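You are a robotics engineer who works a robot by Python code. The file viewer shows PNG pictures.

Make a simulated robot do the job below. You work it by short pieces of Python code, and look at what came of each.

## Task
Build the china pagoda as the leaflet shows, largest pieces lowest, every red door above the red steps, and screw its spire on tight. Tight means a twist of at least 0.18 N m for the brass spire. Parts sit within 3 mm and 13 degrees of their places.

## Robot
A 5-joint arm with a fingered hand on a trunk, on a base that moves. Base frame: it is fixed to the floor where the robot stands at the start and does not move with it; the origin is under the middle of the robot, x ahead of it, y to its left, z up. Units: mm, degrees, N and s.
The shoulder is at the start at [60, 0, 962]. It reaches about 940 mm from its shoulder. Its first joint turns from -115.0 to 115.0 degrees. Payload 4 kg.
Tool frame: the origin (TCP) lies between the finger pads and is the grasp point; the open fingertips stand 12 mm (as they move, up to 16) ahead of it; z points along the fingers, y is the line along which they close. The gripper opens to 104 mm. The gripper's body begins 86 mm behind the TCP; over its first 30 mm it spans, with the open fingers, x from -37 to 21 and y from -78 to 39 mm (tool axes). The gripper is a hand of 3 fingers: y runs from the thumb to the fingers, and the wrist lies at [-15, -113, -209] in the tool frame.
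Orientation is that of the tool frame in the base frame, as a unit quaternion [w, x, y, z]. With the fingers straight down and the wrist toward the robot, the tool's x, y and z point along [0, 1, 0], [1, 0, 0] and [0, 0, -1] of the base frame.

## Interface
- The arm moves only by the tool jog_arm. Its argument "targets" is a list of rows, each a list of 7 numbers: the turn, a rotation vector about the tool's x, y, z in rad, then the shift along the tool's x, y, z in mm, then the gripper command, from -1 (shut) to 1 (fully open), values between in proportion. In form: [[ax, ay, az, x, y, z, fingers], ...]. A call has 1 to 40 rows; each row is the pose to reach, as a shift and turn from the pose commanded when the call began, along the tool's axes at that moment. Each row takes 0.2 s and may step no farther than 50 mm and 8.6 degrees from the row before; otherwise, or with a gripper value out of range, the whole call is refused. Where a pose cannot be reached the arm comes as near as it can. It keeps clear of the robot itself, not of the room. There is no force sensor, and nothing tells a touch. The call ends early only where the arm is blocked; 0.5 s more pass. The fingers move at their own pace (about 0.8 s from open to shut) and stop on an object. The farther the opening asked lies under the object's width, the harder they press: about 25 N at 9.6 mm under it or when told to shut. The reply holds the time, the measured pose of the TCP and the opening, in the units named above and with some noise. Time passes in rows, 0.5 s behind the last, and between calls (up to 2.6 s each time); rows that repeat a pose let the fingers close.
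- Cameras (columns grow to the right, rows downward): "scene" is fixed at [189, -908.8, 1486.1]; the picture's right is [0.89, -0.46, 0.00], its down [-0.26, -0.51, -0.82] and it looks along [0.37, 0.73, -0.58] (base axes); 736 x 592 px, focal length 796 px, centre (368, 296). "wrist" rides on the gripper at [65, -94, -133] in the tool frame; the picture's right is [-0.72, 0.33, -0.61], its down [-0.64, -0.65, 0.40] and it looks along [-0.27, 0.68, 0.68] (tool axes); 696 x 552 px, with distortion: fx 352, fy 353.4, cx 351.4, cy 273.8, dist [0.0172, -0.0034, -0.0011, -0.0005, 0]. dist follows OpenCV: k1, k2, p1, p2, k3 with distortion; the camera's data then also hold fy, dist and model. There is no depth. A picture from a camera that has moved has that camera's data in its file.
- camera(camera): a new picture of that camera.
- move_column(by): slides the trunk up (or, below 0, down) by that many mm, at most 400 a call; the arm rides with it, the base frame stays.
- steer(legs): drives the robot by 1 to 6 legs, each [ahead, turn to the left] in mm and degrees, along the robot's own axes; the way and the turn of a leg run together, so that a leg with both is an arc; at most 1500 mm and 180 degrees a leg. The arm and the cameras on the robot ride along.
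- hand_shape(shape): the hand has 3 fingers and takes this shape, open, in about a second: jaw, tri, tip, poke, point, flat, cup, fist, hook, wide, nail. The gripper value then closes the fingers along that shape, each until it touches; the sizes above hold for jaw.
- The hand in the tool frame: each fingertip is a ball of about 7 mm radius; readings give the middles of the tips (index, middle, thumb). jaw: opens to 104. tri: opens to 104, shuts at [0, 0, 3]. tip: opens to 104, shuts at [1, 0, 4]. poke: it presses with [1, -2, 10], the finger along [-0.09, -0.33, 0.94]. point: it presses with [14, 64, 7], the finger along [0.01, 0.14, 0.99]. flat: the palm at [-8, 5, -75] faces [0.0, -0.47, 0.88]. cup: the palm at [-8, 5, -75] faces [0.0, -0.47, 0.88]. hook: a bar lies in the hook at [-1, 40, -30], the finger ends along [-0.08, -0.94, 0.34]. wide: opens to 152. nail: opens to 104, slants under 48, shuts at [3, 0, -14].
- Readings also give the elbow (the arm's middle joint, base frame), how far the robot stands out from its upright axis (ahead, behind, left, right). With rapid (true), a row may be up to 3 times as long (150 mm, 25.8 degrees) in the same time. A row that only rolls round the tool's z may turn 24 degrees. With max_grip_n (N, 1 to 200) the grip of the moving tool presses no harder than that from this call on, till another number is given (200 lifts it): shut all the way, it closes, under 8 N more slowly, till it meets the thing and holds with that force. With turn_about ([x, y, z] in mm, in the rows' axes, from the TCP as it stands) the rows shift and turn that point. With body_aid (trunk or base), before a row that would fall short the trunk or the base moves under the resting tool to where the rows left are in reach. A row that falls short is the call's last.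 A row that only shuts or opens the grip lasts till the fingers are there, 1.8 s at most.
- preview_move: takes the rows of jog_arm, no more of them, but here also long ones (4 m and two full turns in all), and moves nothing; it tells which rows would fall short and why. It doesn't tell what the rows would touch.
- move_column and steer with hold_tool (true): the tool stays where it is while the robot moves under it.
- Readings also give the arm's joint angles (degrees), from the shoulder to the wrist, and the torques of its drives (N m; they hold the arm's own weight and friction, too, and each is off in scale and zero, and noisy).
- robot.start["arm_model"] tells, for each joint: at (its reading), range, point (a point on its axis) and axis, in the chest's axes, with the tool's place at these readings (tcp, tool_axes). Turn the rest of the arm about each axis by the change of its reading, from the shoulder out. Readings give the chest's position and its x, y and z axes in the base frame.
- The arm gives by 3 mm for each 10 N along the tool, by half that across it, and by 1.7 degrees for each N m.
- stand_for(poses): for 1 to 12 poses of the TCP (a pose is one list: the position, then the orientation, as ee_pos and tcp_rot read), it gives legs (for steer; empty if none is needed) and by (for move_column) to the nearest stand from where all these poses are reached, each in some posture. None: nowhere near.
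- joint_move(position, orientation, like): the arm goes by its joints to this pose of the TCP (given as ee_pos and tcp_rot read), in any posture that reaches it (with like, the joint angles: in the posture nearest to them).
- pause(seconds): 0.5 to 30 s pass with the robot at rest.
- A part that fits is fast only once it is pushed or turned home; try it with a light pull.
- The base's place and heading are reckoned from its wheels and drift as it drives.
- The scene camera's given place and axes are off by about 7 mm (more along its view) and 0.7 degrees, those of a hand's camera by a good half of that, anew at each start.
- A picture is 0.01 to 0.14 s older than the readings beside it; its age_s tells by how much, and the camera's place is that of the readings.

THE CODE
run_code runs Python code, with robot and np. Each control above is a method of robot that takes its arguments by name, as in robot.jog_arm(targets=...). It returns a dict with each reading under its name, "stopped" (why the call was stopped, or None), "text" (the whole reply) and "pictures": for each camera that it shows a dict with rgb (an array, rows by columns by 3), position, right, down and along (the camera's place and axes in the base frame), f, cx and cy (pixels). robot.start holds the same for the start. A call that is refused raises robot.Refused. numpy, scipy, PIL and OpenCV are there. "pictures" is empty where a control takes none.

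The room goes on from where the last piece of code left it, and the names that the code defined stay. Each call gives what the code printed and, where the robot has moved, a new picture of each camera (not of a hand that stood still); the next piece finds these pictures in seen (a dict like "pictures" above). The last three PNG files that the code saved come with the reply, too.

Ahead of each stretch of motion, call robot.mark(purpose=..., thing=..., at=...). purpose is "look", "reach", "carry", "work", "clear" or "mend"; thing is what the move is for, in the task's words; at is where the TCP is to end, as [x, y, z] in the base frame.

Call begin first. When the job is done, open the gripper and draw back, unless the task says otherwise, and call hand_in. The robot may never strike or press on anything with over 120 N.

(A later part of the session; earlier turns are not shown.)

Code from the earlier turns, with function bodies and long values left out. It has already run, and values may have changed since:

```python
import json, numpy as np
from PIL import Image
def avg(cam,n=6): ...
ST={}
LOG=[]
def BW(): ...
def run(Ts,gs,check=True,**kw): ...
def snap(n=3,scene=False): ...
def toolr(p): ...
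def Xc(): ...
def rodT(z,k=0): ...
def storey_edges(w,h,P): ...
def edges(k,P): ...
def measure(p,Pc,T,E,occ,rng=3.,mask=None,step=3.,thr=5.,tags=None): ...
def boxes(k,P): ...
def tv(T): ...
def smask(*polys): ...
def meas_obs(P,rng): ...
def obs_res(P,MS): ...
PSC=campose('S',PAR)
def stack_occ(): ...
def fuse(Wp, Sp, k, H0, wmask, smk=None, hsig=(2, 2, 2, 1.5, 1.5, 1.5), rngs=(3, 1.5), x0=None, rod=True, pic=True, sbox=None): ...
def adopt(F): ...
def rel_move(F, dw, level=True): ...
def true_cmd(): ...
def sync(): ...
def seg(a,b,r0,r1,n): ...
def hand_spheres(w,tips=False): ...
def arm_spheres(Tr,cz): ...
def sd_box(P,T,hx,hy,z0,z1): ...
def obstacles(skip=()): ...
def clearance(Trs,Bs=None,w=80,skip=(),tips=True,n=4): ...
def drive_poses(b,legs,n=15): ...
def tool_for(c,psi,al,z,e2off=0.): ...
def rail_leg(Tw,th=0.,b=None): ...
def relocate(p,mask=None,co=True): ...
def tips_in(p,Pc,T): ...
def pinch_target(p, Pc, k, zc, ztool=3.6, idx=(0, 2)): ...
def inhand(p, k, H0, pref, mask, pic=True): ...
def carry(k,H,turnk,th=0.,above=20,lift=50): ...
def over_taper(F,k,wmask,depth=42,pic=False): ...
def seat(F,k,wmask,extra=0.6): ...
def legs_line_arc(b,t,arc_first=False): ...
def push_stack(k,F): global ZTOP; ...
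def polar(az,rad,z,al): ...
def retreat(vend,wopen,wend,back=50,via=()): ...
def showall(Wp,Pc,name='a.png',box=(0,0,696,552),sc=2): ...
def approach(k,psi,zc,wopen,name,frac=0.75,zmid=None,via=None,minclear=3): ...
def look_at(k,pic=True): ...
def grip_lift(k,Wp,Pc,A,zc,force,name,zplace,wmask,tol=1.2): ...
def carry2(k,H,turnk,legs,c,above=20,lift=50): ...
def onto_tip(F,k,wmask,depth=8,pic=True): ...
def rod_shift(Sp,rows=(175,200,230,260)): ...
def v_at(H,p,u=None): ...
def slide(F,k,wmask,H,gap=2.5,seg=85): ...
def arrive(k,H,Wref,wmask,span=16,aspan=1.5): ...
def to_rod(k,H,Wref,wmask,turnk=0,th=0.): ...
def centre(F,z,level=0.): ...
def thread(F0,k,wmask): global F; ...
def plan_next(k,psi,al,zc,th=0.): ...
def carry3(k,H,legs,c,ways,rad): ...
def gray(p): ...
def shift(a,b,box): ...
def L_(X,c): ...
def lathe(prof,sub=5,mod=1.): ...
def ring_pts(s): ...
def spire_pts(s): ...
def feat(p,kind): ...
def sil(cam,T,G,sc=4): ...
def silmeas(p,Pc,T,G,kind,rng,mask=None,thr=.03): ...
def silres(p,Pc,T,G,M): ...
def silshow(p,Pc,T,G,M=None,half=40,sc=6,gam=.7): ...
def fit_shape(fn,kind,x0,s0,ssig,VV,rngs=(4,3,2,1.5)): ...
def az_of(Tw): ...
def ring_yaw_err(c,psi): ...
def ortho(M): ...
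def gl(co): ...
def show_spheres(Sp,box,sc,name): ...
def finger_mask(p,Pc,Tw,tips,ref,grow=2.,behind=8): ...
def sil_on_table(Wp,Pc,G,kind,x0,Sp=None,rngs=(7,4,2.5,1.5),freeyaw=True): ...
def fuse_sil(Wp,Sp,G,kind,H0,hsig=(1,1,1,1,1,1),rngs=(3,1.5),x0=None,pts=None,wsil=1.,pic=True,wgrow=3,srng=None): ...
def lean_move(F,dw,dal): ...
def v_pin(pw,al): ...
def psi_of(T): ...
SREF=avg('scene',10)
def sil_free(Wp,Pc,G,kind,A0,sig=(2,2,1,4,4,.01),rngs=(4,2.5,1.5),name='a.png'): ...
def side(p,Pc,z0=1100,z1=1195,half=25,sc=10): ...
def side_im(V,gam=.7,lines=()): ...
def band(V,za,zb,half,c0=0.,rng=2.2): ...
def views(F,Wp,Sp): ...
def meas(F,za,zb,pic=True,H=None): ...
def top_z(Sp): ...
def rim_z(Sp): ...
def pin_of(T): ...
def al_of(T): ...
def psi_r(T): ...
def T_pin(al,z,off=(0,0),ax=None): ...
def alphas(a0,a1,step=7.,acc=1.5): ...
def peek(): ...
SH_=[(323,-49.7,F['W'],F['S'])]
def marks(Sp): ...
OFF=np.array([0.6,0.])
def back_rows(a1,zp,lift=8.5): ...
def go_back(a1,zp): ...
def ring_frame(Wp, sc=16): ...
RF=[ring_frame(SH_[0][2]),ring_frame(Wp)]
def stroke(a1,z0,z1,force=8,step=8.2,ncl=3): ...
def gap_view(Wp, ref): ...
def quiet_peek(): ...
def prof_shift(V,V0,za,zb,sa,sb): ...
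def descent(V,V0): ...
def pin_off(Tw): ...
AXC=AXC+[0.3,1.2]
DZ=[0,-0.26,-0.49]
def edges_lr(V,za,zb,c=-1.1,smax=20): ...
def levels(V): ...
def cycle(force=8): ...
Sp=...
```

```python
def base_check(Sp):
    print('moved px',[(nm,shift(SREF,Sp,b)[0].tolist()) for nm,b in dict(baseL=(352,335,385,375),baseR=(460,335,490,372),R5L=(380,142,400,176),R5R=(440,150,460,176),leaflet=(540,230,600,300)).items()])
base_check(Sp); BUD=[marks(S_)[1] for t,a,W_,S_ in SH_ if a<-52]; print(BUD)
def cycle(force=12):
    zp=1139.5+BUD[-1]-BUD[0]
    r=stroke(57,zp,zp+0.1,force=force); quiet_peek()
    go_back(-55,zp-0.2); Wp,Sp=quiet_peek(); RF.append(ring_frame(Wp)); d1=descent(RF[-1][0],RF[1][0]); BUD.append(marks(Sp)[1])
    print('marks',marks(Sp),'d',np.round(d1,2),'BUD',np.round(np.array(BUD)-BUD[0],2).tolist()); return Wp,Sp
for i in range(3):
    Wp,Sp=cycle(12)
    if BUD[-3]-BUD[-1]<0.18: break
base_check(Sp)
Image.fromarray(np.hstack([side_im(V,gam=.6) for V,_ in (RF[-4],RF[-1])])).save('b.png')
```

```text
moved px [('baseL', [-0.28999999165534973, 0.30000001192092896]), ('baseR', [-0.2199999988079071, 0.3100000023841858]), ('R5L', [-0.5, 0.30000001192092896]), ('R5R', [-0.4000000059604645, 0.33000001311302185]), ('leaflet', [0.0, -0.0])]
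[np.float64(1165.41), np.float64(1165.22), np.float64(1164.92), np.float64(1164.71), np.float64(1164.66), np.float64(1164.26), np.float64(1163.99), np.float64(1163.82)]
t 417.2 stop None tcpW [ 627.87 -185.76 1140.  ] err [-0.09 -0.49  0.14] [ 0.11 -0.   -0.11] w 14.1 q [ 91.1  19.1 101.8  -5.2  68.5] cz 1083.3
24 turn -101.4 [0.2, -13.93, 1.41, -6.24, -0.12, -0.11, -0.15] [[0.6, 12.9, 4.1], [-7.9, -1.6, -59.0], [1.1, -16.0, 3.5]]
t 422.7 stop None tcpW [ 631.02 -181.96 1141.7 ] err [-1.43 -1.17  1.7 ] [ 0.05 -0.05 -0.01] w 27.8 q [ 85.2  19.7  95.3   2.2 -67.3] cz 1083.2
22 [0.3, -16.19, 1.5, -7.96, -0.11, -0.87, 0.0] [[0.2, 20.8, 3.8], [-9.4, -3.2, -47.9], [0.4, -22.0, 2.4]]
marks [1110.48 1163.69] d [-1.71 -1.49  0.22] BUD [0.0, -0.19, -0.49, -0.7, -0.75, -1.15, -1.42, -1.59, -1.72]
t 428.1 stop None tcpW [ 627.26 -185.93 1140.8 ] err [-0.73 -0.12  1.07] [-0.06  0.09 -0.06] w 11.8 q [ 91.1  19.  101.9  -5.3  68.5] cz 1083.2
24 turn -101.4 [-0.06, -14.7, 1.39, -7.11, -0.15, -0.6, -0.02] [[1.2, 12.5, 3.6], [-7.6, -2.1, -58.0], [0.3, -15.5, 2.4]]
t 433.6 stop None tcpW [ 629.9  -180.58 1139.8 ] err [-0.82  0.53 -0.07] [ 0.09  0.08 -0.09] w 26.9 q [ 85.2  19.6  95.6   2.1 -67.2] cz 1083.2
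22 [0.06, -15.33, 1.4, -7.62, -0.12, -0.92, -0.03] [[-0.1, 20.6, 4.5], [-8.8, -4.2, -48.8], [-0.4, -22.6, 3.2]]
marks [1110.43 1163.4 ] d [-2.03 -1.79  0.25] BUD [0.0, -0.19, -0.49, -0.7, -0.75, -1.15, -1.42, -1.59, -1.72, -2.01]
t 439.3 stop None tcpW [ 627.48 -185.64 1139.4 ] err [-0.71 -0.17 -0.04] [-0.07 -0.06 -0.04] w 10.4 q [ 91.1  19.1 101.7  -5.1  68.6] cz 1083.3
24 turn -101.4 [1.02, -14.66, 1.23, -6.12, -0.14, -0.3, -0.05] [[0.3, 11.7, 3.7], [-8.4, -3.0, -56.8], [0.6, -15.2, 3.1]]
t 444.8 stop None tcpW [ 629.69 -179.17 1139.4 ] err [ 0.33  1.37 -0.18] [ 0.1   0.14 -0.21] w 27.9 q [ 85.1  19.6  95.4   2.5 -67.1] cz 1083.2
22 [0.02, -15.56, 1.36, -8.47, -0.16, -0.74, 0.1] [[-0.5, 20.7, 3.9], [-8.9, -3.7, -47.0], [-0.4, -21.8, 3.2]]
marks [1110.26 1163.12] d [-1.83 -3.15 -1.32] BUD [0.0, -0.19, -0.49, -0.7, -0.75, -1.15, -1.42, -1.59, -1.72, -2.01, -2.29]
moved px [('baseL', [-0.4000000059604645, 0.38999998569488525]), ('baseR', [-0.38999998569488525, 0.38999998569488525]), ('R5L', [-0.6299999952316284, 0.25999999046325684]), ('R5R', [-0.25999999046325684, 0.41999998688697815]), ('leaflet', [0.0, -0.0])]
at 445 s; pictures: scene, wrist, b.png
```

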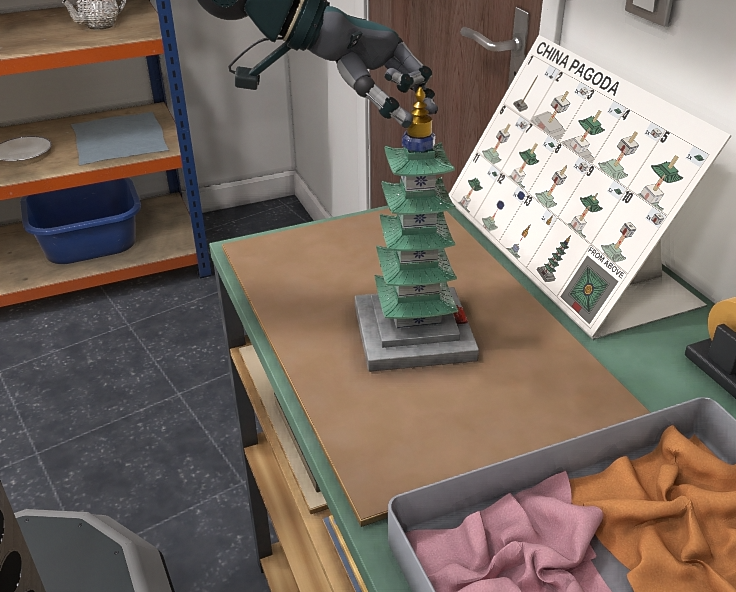

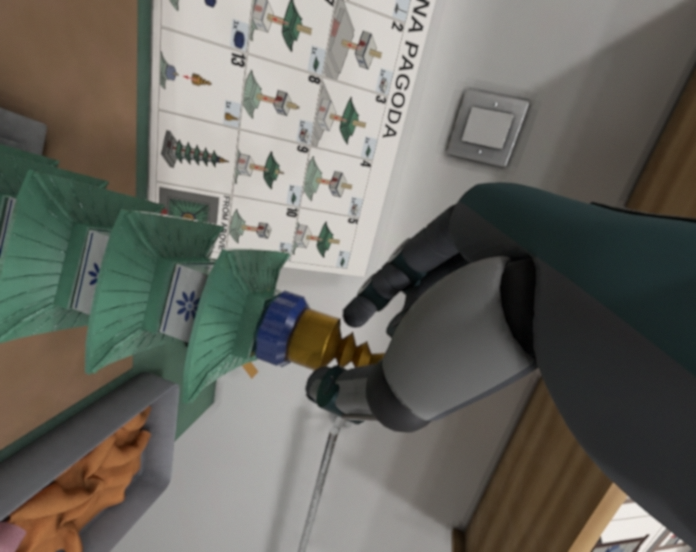

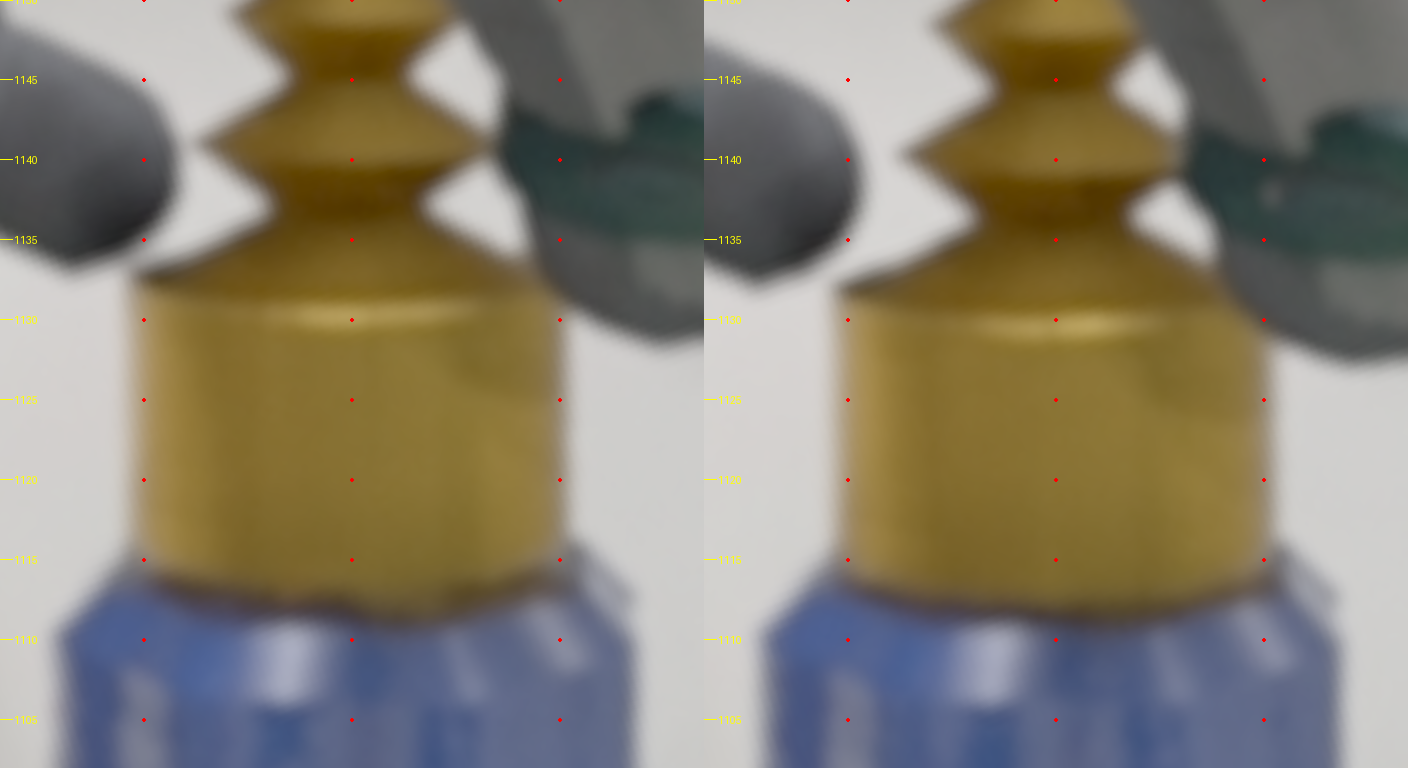

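```python
ENDS=[l['joint torques'] for l in LOG if 'joint angles' in l and l['t']>328 and l['joint angles'][6]>60]
Eq=np.array(ENDS); PF=np.polyfit(Eq[:,5],Eq[:,6],1); print(PF,np.std(Eq[:,6]-np.polyval(PF,Eq[:,5])))
def rel_bud(Sp): return marks(Sp)[1]+1.12*np.mean([shift(SREF,Sp,b)[0][1] for b in ((380,142,400,176),(440,150,460,176),(378,176,402,210),(438,178,460,212))])
RB=[rel_bud(S_) for t,a,W_,S_ in SH_ if a<-52]; print(np.round(np.array(RB)-RB[0],2).tolist())
for i in range(2):
    Wp,Sp=cycle(12); e=LOG[-2]['joint torques']; RB.append(rel_bud(Sp)); print('twist residual',round(e[6]-np.polyval(PF,e[5]),3),np.round(np.array(RB)-RB[0],2).tolist())
    if abs(e[6]-np.polyval(PF,e[5]))>0.07: break
base_check(Sp)
Image.fromarray(np.hstack([side_im(V,gam=.6) for V,_ in (RF[-3],RF[-1])])).save('b.png')
```

```text
[-0.16 -0.13] 0.030180681179120483
[0.0, -0.13, -0.43, -0.57, -0.59, -0.96, -1.24, -1.38, -1.48, -1.79, -2.04]
t 450.4 stop None tcpW [ 628.49 -185.5  1139.5 ] err [ 0.23 -0.85  0.34] [-0.07  0.12  0.19] w 12.5 q [ 91.1  19.2 101.7  -5.   68.9] cz 1083.2
24 turn -101.4 [1.03, -14.22, 1.19, -6.39, -0.16, -0.36, -0.05] [[2.3, 11.9, 5.0], [-9.0, -2.3, -59.7], [1.4, -15.0, 2.2]]
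t 455.9 stop None tcpW [ 631.32 -180.37 1141.2 ] err [ 0.15 -0.65  1.9 ] [-0.01 -0.03 -0.15] w 27.5 q [ 85.1  19.8  95.2   2.3 -67.2] cz 1083.2
22 [0.17, -15.35, 1.49, -8.17, -0.16, -0.86, 0.01] [[0.5, 21.1, 4.0], [-9.1, -4.1, -47.3], [-0.3, -21.9, 3.4]]
marks [1110.17 1162.89] d [-2.03 -3.4  -1.38] BUD [0.0, -0.19, -0.49, -0.7, -0.75, -1.15, -1.42, -1.59, -1.72, -2.01, -2.29, -2.52]
twist residual 0.025 [0.0, -0.13, -0.43, -0.57, -0.59, -0.96, -1.24, -1.38, -1.48, -1.79, -2.04, -2.26]
t 461.2 stop None tcpW [ 626.86 -185.9  1139.2 ] err [-0.82  0.06  0.27] [-0.11 -0.    0.04] w 14.9 q [ 91.1  19.1 101.7  -4.9  68.7] cz 1083.2
24 turn -101.4 [0.06, -13.39, 1.38, -6.95, -0.14, -0.36, -0.1] [[0.7, 12.8, 3.8], [-7.9, -2.8, -57.7], [0.2, -15.9, 3.5]]
t 466.7 stop None tcpW [ 631.87 -181.21 1139.2 ] err [-0.21 -1.55  0.13] [-0.04 -0.16 -0.07] w 28.6 q [ 85.1  19.9  95.5   1.8 -67.3] cz 1083.2
22 [-0.26, -16.23, 1.39, -8.14, -0.16, -0.88, 0.03] [[-0.1, 20.8, 4.1], [-9.3, -3.9, -47.3], [0.0, -22.1, 2.6]]
marks [1110.09 1162.63] d [-2.61 -2.41  0.2 ] BUD [0.0, -0.19, -0.49, -0.7, -0.75, -1.15, -1.42, -1.59, -1.72, -2.01, -2.29, -2.52, -2.78]
twist residual -0.025 [0.0, -0.13, -0.43, -0.57, -0.59, -0.96, -1.24, -1.38, -1.48, -1.79, -2.04, -2.26, -2.47]
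moved px [('baseL', [-0.6100000143051147, 0.4099999964237213]), ('baseR', [-0.5, 0.4300000071525574]), ('R5L', [-0.7200000286102295, 0.25]), ('R5R', [-0.25, 0.4000000059604645]), ('leaflet', [0.0, -0.0])]
at 467 s; pictures: scene, wrist, b.png
```

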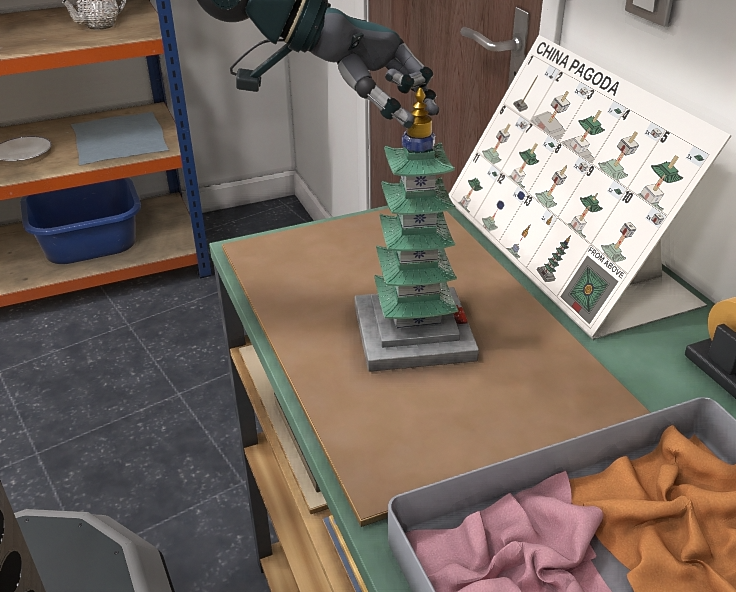

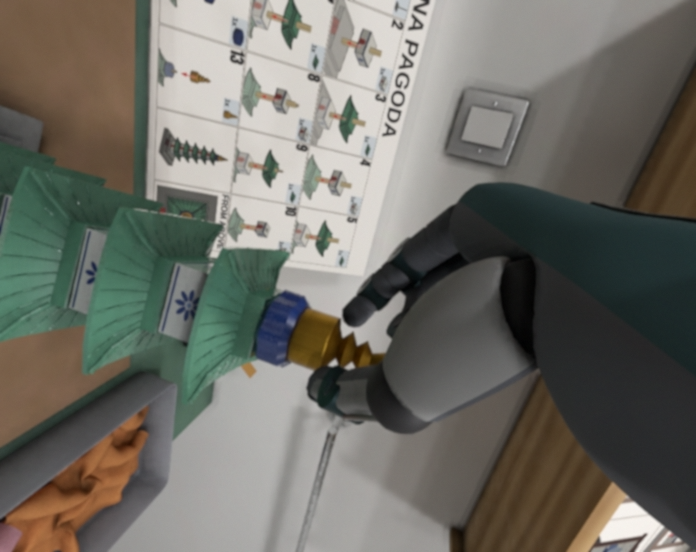

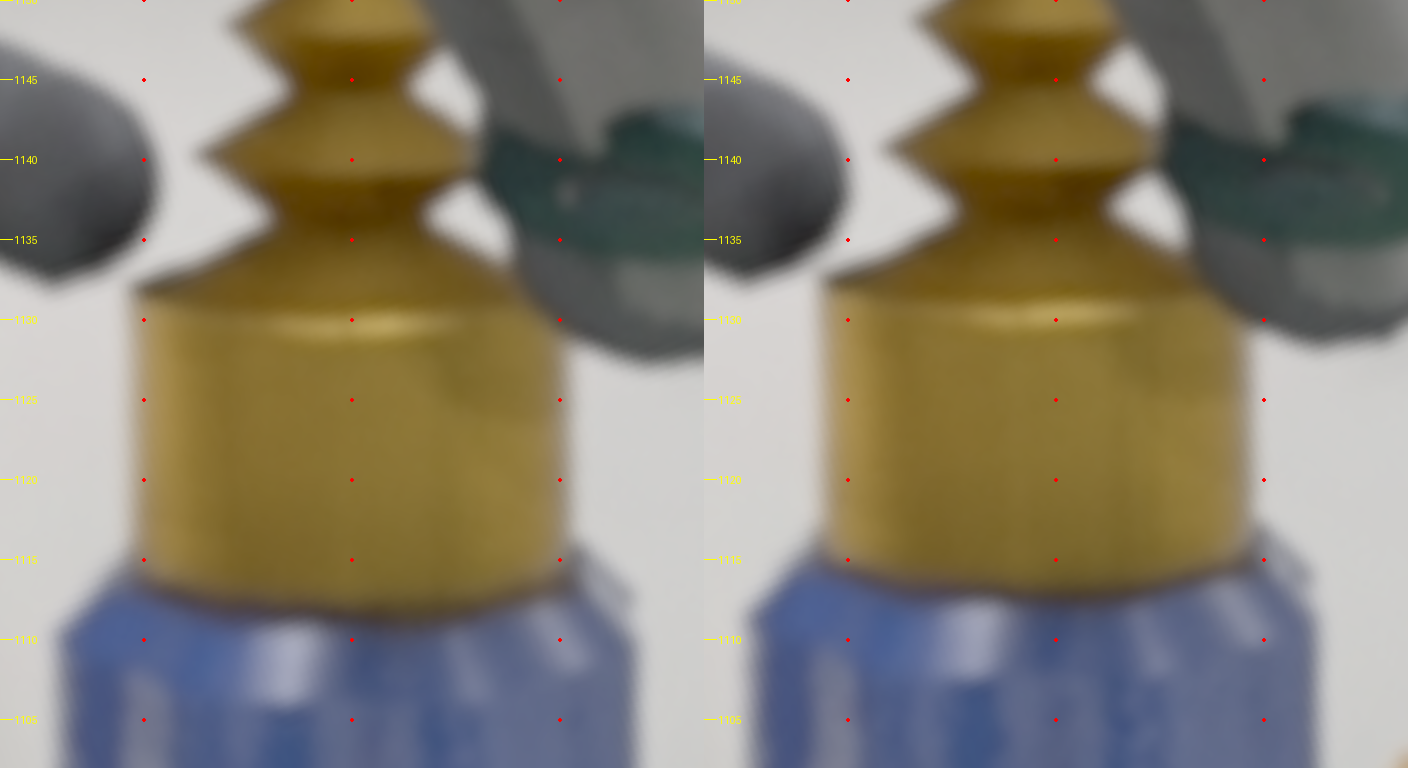

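```python
def cont(a1,z1,step=7,**kw):
    a0=al_of(ST['cmd']); z0=pin_of(ST['cmd'])[2]; als,fr=alphas(a0,a1,step=step,acc=1.5); Ts=[T_pin(a,z0+(z1-z0)*f,OFF) for a,f in zip(als,fr)]; p0=psi_of(ST['cmd'])
    r=run(Ts,[-1]*len(Ts),**kw); print(len(Ts),'turn',round(psi_of(Ts[-1])-p0,1),r['joint torques'],r['fingertips']); return r
zp=1139.5+RB[-1]-RB[0]-0.2
r=stroke(2,zp,zp,force=12); Wp,Sp=peek()
```

```text
t 470.4 stop None tcpW [ 632.8  -183.87 1140.8 ] err [ 1.   -1.04  0.28] [-0.09  0.2   0.17] w 17.3 q [89.1 32.9 62.7 47.4  3.7] cz 1083.2
15 turn -54.0 [2.01, -17.69, 1.38, -6.63, -0.12, -0.16, -0.03] [[0.6, 12.9, 3.4], [-8.9, -2.5, -58.5], [0.6, -16.0, 1.9]]
top (np.float64(1161.4), np.float64(nan)) rim 1126.16
at 470 s; pictures: scene, wrist, a.png
```

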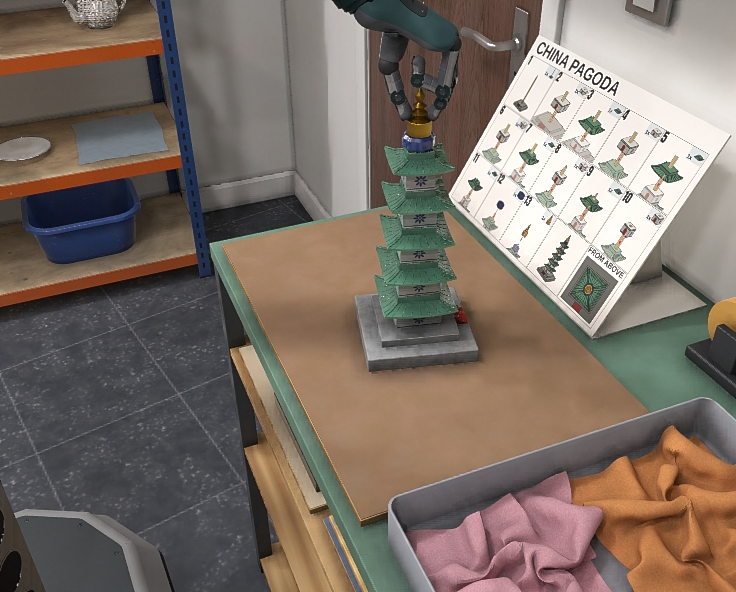

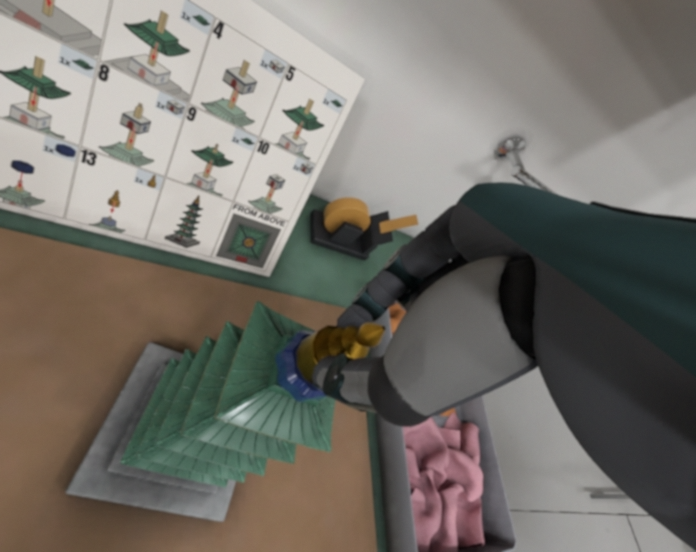

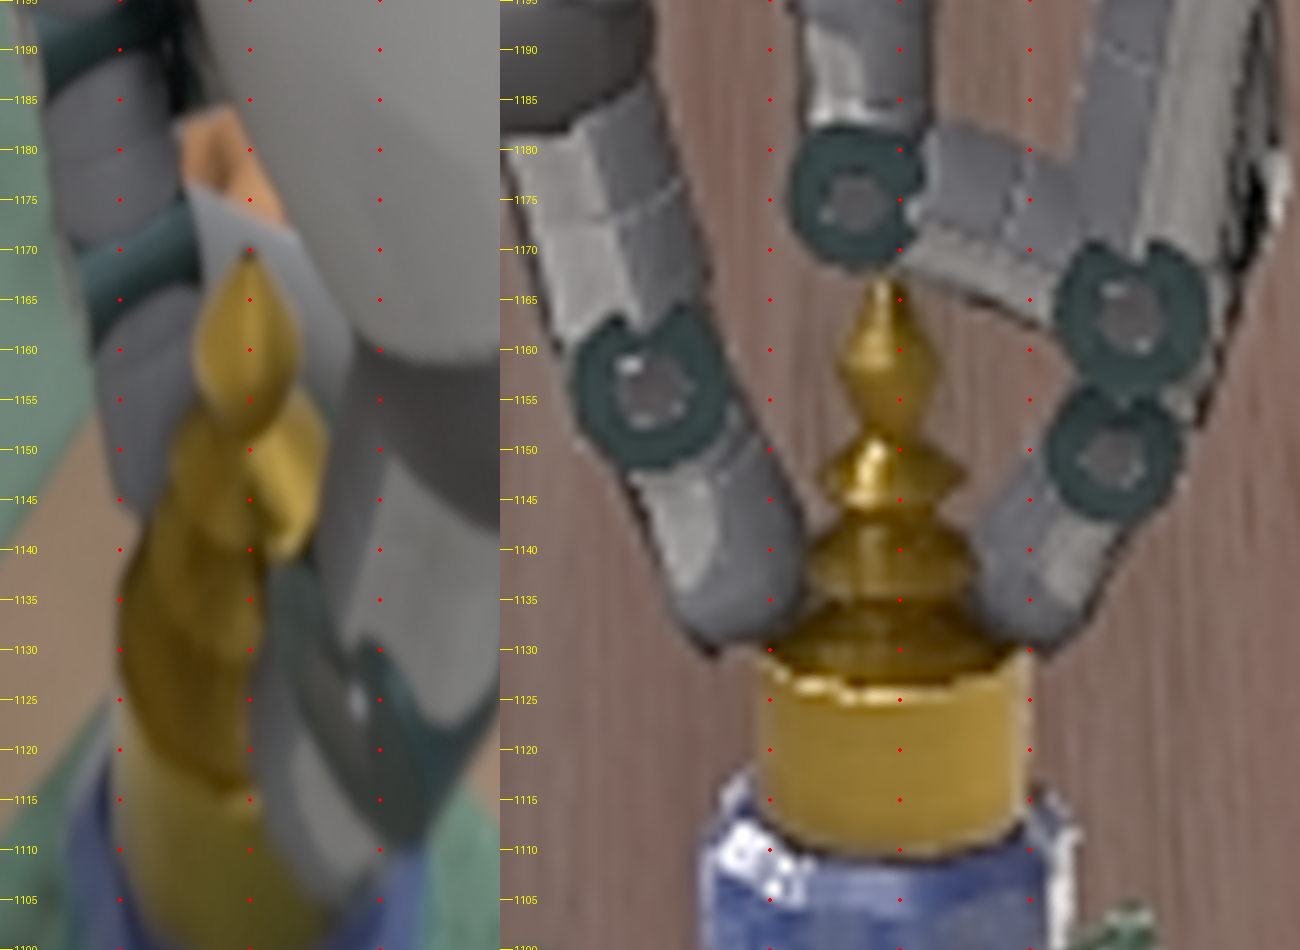

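```python
r=cont(57,zp+0.2,step=8.2); e=r['joint torques']; print('twist residual',round(e[6]-np.polyval(PF,e[5]),3)); quiet_peek()
if e[6]-np.polyval(PF,e[5])<0.3:
    go_back(-55,zp); Wp,Sp=quiet_peek(); RF.append(ring_frame(Wp)); BUD.append(marks(Sp)[1]); RB.append(rel_bud(Sp)); print(np.round(descent(RF[-1][0],RF[1][0]),2),np.round(np.array(RB)-RB[0],2).tolist()); base_check(Sp)
    Image.fromarray(np.hstack([side_im(V,gam=.6) for V,_ in (RF[-2],RF[-1])])).save('b.png')
```

```text
t 473.0 stop None tcpW [ 628.5 -185.3 1140.2] err [ 0.34 -0.58  1.32] [ 0.06 -0.15  0.01] w 15.2 q [ 91.1  18.9 102.   -5.1  68.5] cz 1083.3
11 turn -47.4 [0.74, -14.54, 1.46, -5.65, -0.13, -0.15, -0.06] [[1.4, 14.0, 3.7], [-8.9, -2.5, -58.5], [-0.7, -15.9, 3.6]]
twist residual 0.05
t 478.4 stop None tcpW [ 631.48 -179.38 1139.3 ] err [ 1.05 -0.31  0.18] [ 0.05  0.22 -0.08] w 26.5 q [ 85.1  19.7  95.4   2.4 -67.1] cz 1083.2
22 [-0.11, -15.33, 1.41, -8.37, -0.13, -0.77, 0.05] [[-0.3, 20.3, 4.3], [-9.2, -3.8, -47.9], [-0.6, -20.5, 2.9]]
[-2.93 -2.95 -0.01] [0.0, -0.13, -0.43, -0.57, -0.59, -0.96, -1.24, -1.38, -1.48, -1.79, -2.04, -2.26, -2.47, -2.65]
moved px [('baseL', [-0.6200000047683716, 0.4000000059604645]), ('baseR', [-0.5299999713897705, 0.47999998927116394]), ('R5L', [-0.800000011920929, 0.20999999344348907]), ('R5R', [-0.27000001072883606, 0.5699999928474426]), ('leaflet', [0.0, -0.0])]
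at 478 s; pictures: scene, wrist, b.png
```

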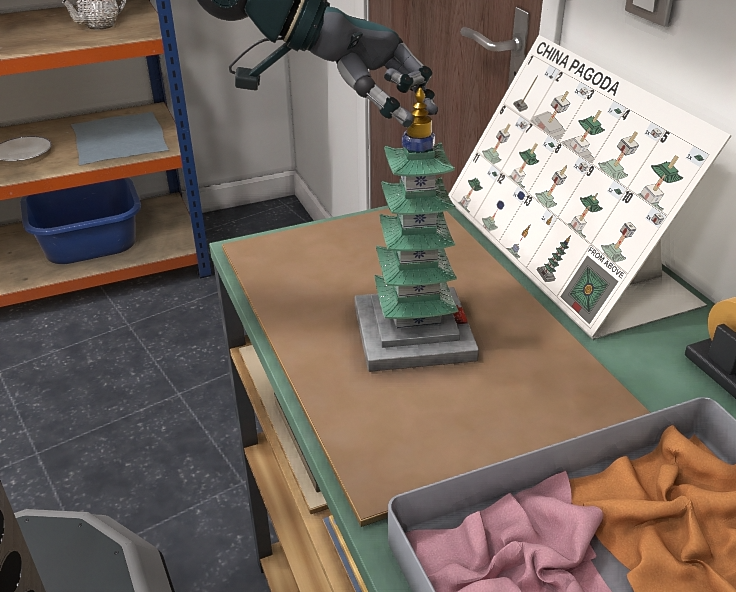

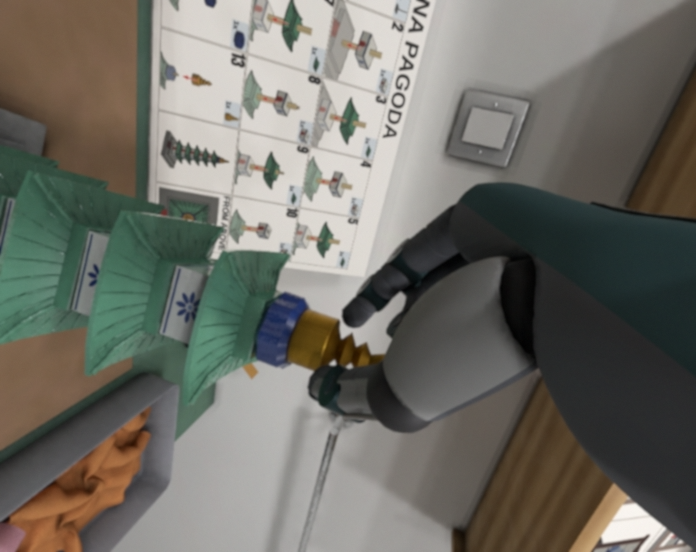

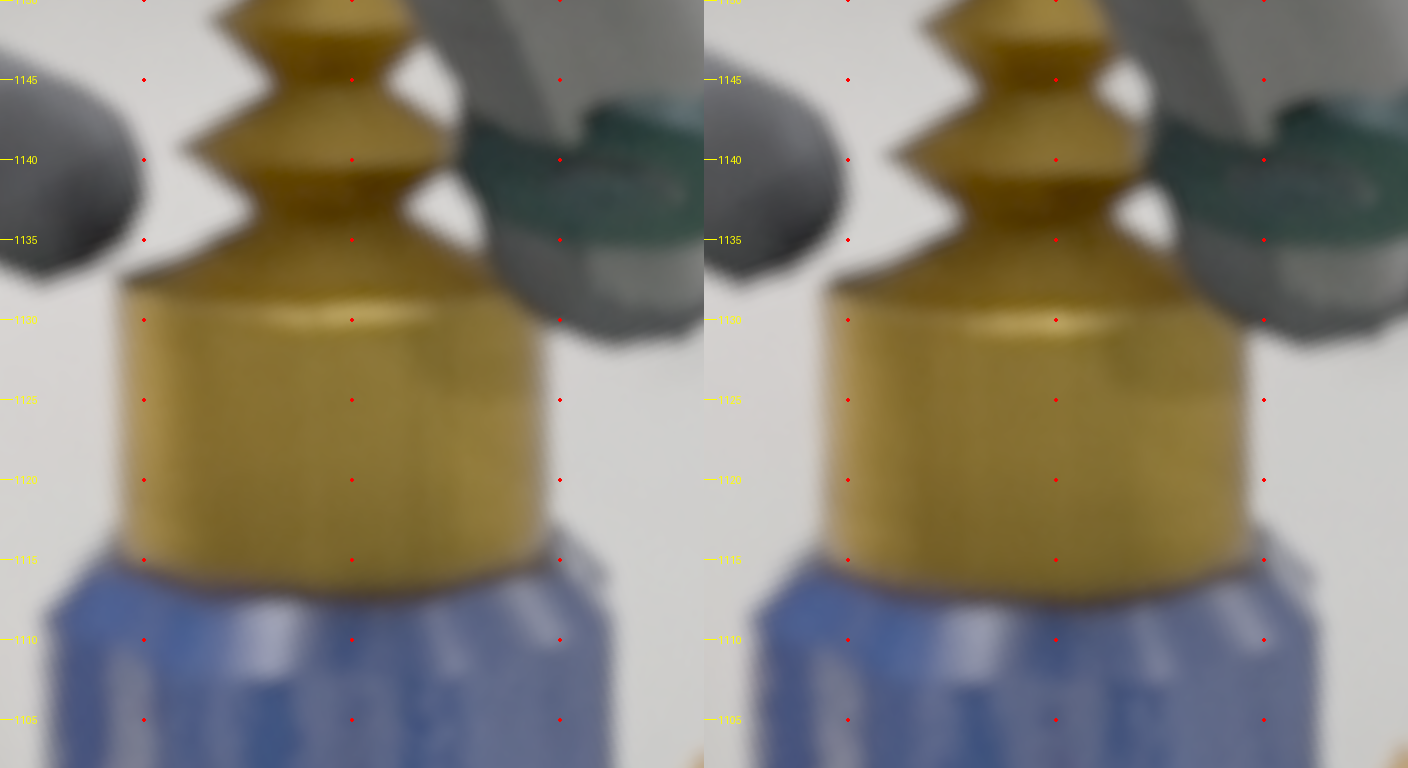

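```python
OFF=np.array([0.1,0.]); AXC=AXC+[0.3,0.4]; zp=1139.5+RB[-1]-RB[0]
r=stroke(2,zp,zp,force=16,step=7); Wp,Sp=peek()
def twist(r):
    # twist about the vertical from the roll and first-joint torques, less the side force's share (alpha near 0)
    j=r['joint torques']; Fl=(j[0]-0.2)/0.685; Fz=max(0,(j[3]+8.4)/0.46); return round((j[6]-0.02+0.0357*Fl+0.009*Fz)/0.8,2),round(Fl,1),round(Fz,1)
print(twist(r),[twist(l) for l in LOG if l['t'] in (325.9,470.4)])
```

```text
t 482.6 stop None tcpW [ 632.   -182.22 1140.3 ] err [ 1.43  0.17 -0.24] [-0.22 -0.01 -0.21] w 13.6 q [89.  32.3 63.7 46.7  3.2] cz 1083.2
16 turn -54.0 [2.62, -18.22, 1.33, -6.28, -0.14, 0.46, -0.08] [[0.4, 14.5, 3.5], [-7.9, -3.6, -58.2], [0.4, -13.8, 1.9]]
top (np.float64(1161.6), np.float64(nan)) rim 1126.13
(0.08, 3.5, 4.6) [(-0.0, 1.4, 2.0), (0.1, 2.6, 3.8)]
at 483 s; pictures: scene, wrist, a.png
```

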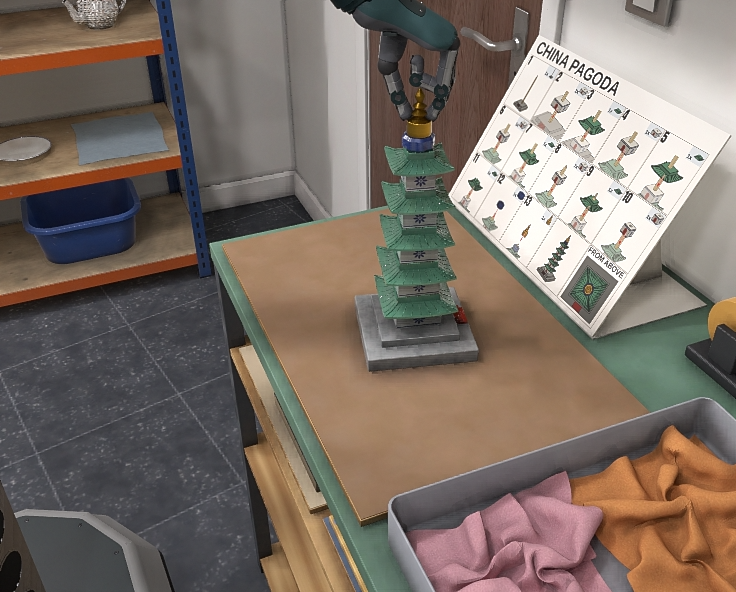

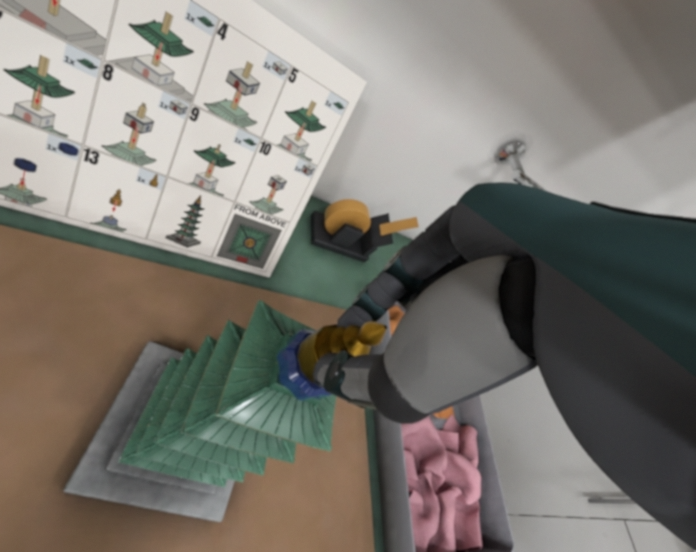

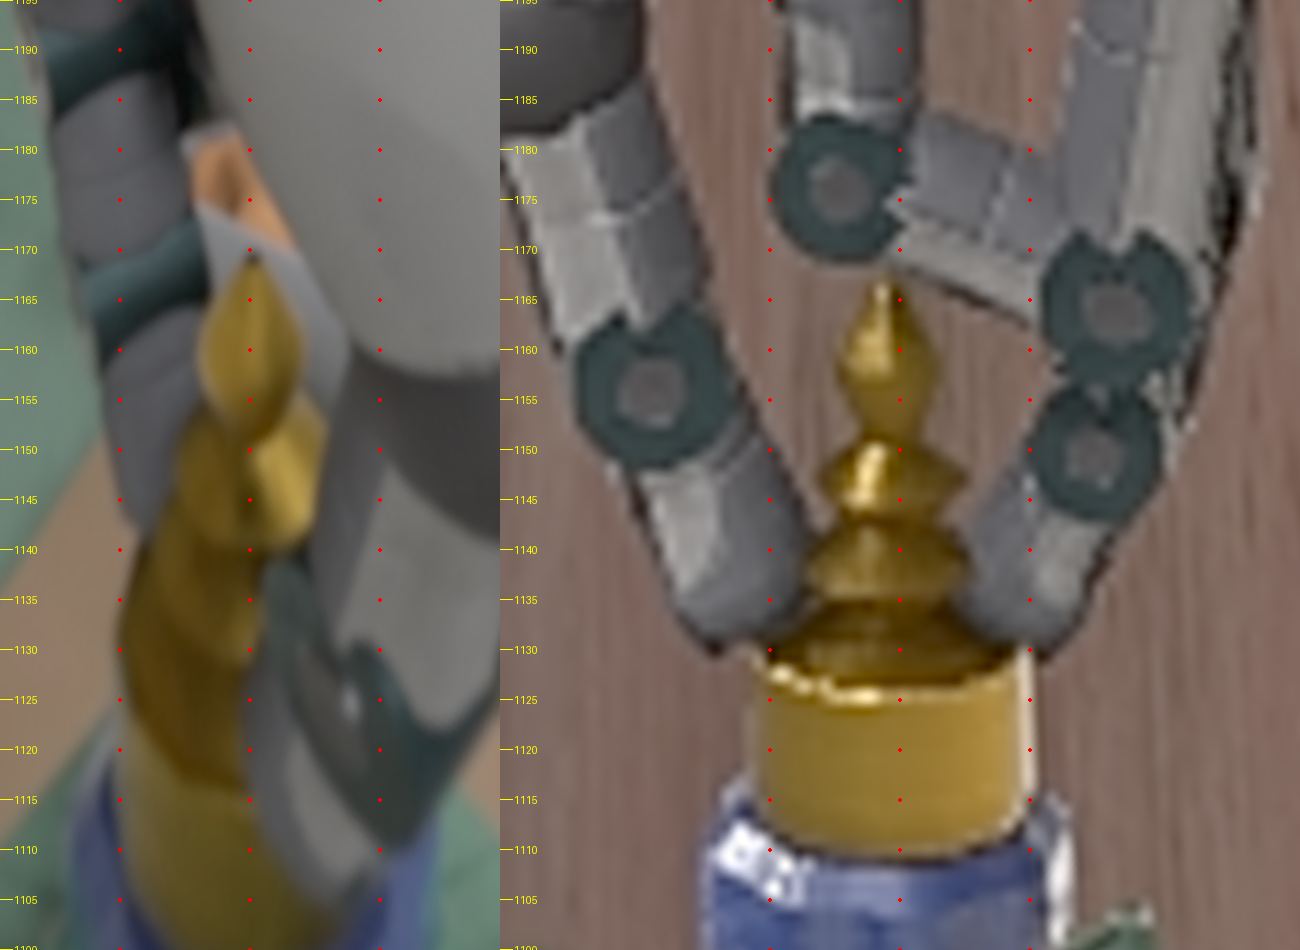

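```python
import inspect
robot.mark(purpose='work',thing='brass spire',at=[630,-183,1139])
r=cont(57,zp+0.2)
Wp,Sp=quiet_peek()
print(PF)
print(r['joint torques'], r.get('opening'), r['text'][:600])
base_check(Sp)
```

```text
t 485.4 stop None tcpW [ 627.   -185.31 1139.2 ] err [-0.66 -0.14  0.3 ] [-0.04 -0.01 -0.13] w 13.0 q [ 91.   19.  102.1  -5.4  68.6] cz 1083.3
13 turn -47.4 [-0.63, -13.67, 1.32, -6.44, -0.13, -0.29, -0.03] [[-0.2, 12.4, 3.7], [-7.9, -3.6, -58.2], [0.4, -13.8, 1.9]]
[-0.16 -0.13]
[-0.63, -13.67, 1.32, -6.44, -0.13, -0.29, -0.03] None t: 485.4
ee_pos: [609.4, -132.2, 1139.2]
tcp_rot: [-0.053, 0.873, 0.1, 0.474]
width: 13.0
shape: tip
fingertips: [[-0.2, 12.4, 3.7], [-7.9, -3.6, -58.2], [0.4, -13.8, 1.9]]
joint angles: [91.0, 19.0, 0.0, 102.1, 0.0, -5.4, 68.6]
joint torques: [-0.63, -13.67, 1.32, -6.44, -0.13, -0.29, -0.03]
elbow: [124.1, 95.5, 1390.3]
joints allow a turn about the tool's z of: [0.0, 0.0]
trunk travel left (down, up): [-595.0, 395.0]
robot x, y, heading: [-31.5, 117.1, 62.0]
stands out: [286.0, 286.0, 326.0, 705.0]
chest position: [-32.3, 111.6, 1083.3]
chest axes: [[0.4686, 0.8834, 0.0002], [-0.8834, 0.4686
moved px [('baseL', [-0.6800000071525574, 0.6499999761581421]), ('baseR', [-0.4699999988079071, 0.9599999785423279]), ('R5L', [-0.9800000190734863, 0.33000001311302185]), ('R5R', [-0.20000000298023224, 0.6100000143051147]), ('leaflet', [-0.0, 0.0])]
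at 485 s; pictures: scene, wrist
```

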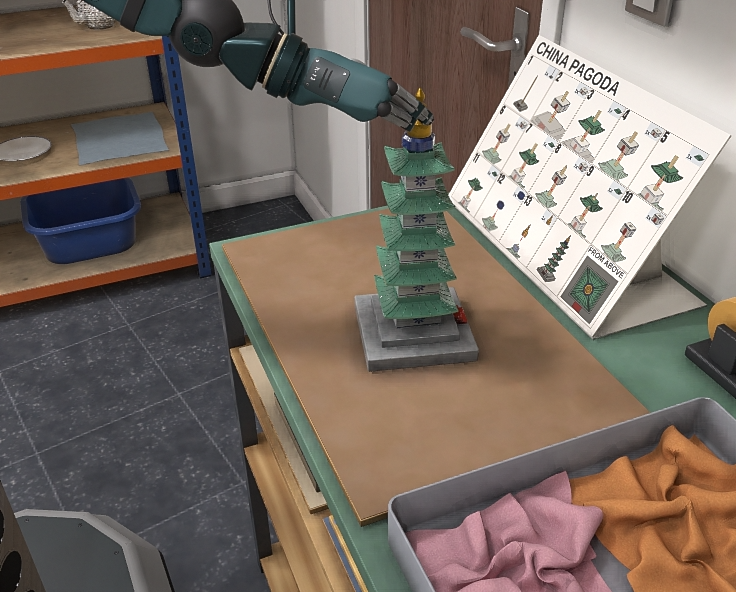

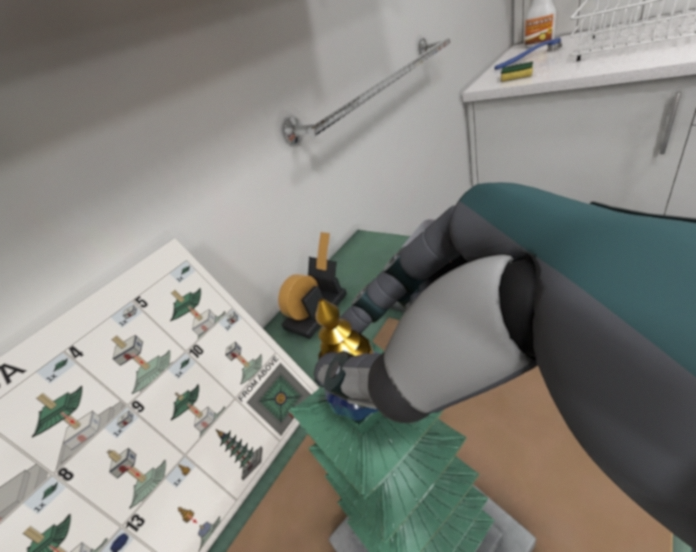

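```python
go_back(-55,zp)
Wp,Sp=quiet_peek(); RB.append(rel_bud(Sp)); RF.append(ring_frame(Wp))
print(np.round(np.array(RB)-RB[0],2).tolist())
print([np.round(descent(x[0],RF[1][0]),2) for x in RF[-5:]])
base_check(Sp)
```

```text
t 491.0 stop None tcpW [ 629.64 -180.07 1139.8 ] err [-0.42  0.33  0.67] [ 0.08  0.08 -0.1 ] w 26.1 q [ 85.2  19.5  95.7   2.1 -67.3] cz 1083.2
22 [0.24, -15.23, 1.48, -8.43, -0.11, -0.74, 0.07] [[0.3, 20.8, 3.7], [-9.0, -4.3, -48.1], [-0.3, -20.7, 2.8]]
[0.0, -0.13, -0.43, -0.57, -0.59, -0.96, -1.24, -1.38, -1.48, -1.79, -2.04, -2.26, -2.47, -2.65, -2.83]
[array([-1.83, -3.15, -1.32]), array([-2.03, -3.4 , -1.38]), array([-2.61, -2.41,  0.2 ]), array([-2.93, -2.95, -0.01]), array([-2.91, -4.08, -1.17])]
moved px [('baseL', [-0.6899999976158142, 0.46000000834465027]), ('baseR', [-0.5799999833106995, 0.44999998807907104]), ('R5L', [-0.800000011920929, 0.3100000023841858]), ('R5R', [-0.47999998927116394, 0.3199999928474426]), ('leaflet', [0.0, -0.0])]
at 491 s; pictures: scene, wrist
```

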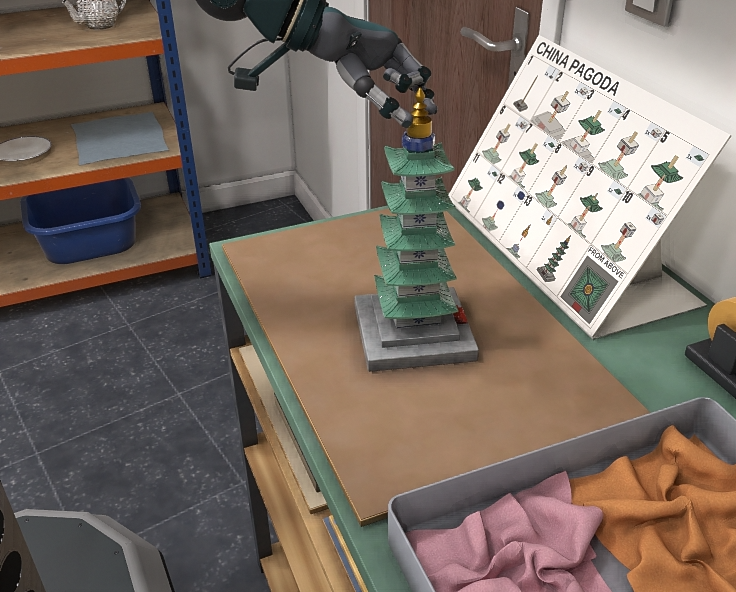

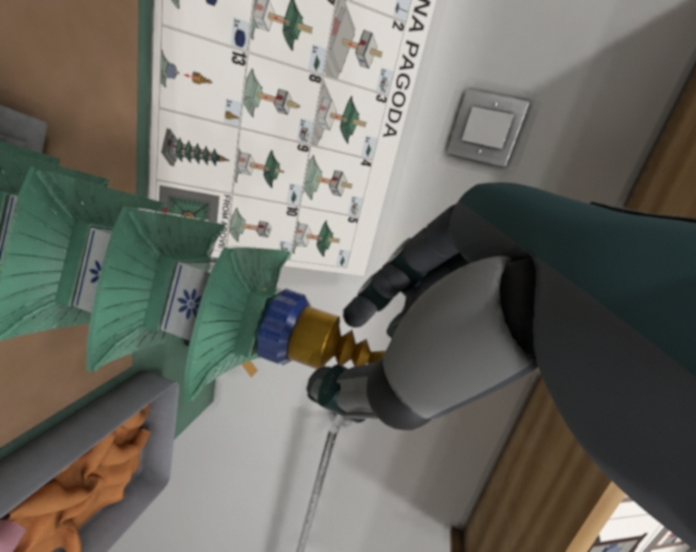

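```python
Wp=snap(8); Sp=avg('scene',10)
VW=side(Wp,BW()@toolr(Wp)@Xc(),z0=1100,z1=1150,half=25,sc=14)
ims=[side_im(VW)]
prev=[h for h in SH_ if abs(h[1]+55)<2]
print([(round(h[0]),round(h[1])) for h in prev])
for h in (prev[1],prev[-3]):
    ims.append(side_im(side(h[2],BW()@toolr(h[2])@Xc(),z0=1100,z1=1150,half=25,sc=14)))
Image.fromarray(np.hstack([ims[1],ims[2],ims[0]])).save('a.png')
print(np.round([descent(x[0],RF[1][0]) for x in RF],2))
```

```text
[(334, -55), (345, -55), (356, -55), (367, -55), (378, -55), (389, -55), (400, -55), (412, -55), (423, -55), (434, -55), (445, -55), (456, -55), (467, -55), (478, -55), (491, -55)]
[[ 0.47 -1.85 -2.32]
 [-0.   -0.    0.  ]
 [-0.26 -0.26 -0.  ]
 [-0.49 -0.59 -0.1 ]
 [-0.73 -0.75 -0.03]
 [-0.77 -0.88 -0.11]
 [-1.07 -1.2  -0.14]
 [-0.93 -2.82 -1.89]
 [-1.21 -2.44 -1.24]
 [-1.71 -1.49  0.22]
 [-2.03 -1.79  0.25]
 [-1.83 -3.15 -1.32]
 [-2.03 -3.4  -1.38]
 [-2.61 -2.41  0.2 ]
 [-2.93 -2.95 -0.01]
 [-2.91 -4.08 -1.17]]
at 491 s; pictures: none, as the robot has not moved
```

View a.png

```text
The path a.png is not an absolute path, it should start with `/`. Maybe you meant /a.png?
```

```python
import os
print(os.getcwd(), os.path.exists('a.png'))
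Image.fromarray(np.hstack([ims[1],ims[2],ims[0]])).save('cmp1.png')
```

```text
/workdir/runs/start0 True
at 491 s; pictures: none, as the robot has not moved
```

View /workdir/runs/start0/cmp1.png

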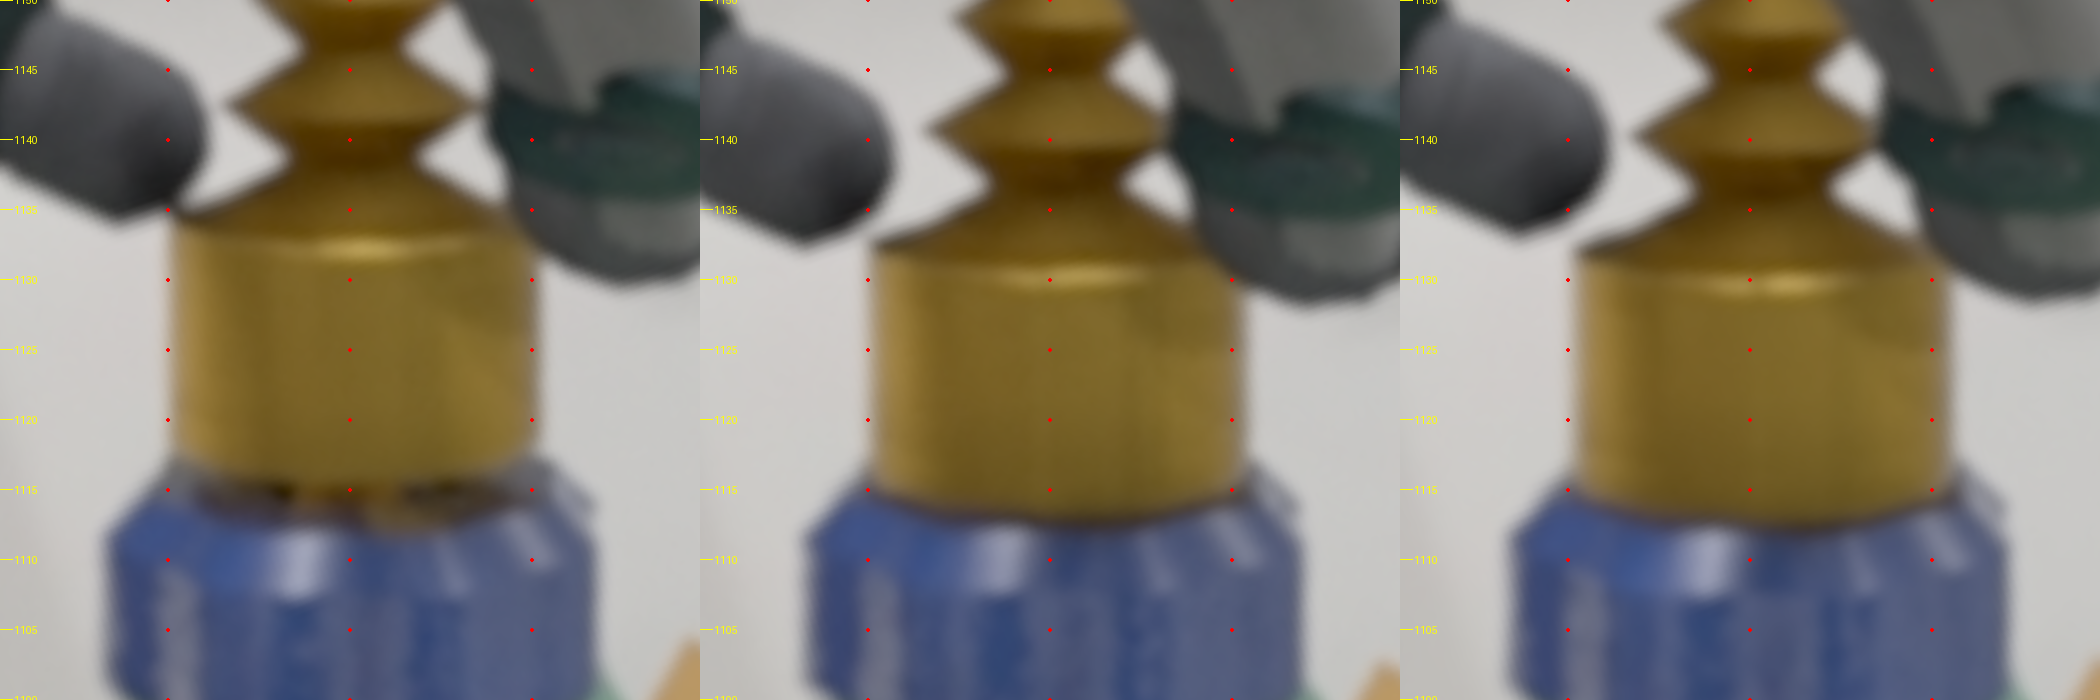

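```python
zp=zp-0.1
AXC=AXC+np.array([0.3,-0.2])
r=stroke(2,zp,zp+0.2,force=18,step=7)
print(twist(r))
def jt(n=8):
    L=[]
    for i in range(n):
        x=robot.camera(camera='scene'); L.append(x['joint torques'])
    return {'joint torques':np.round(np.mean(L,0),3).tolist(),'sd':np.round(np.std(L,0),3).tolist()}
try:
    J=jt(); print(J,twist(J))
except Exception as e: print('ERR',e)
Wp,Sp=quiet_peek(); base_check(Sp)
```

```text
t 494.8 stop None tcpW [ 632.   -182.32 1140.3 ] err [ 1.09 -0.17 -0.34] [-0.17 -0.11 -0.12] w 15.9 q [89.  32.6 63.2 47.1  3.2] cz 1083.2
16 turn -54.0 [1.91, -18.41, 1.5, -8.33, -0.11, -0.82, -0.03] [[0.3, 13.8, 3.1], [-8.6, -2.5, -59.6], [0.6, -14.6, 2.8]]
(0.05, 2.5, 0.2)
ERR 'joint torques'
moved px [('baseL', [-0.6499999761581421, 0.5099999904632568]), ('baseR', [-0.5600000023841858, 0.49000000953674316]), ('R5L', [-0.8199999928474426, 0.3799999952316284]), ('R5R', [1.190000057220459, 1.5]), ('leaflet', [-0.0, 0.009999999776482582])]
at 495 s; pictures: scene, wrist
```

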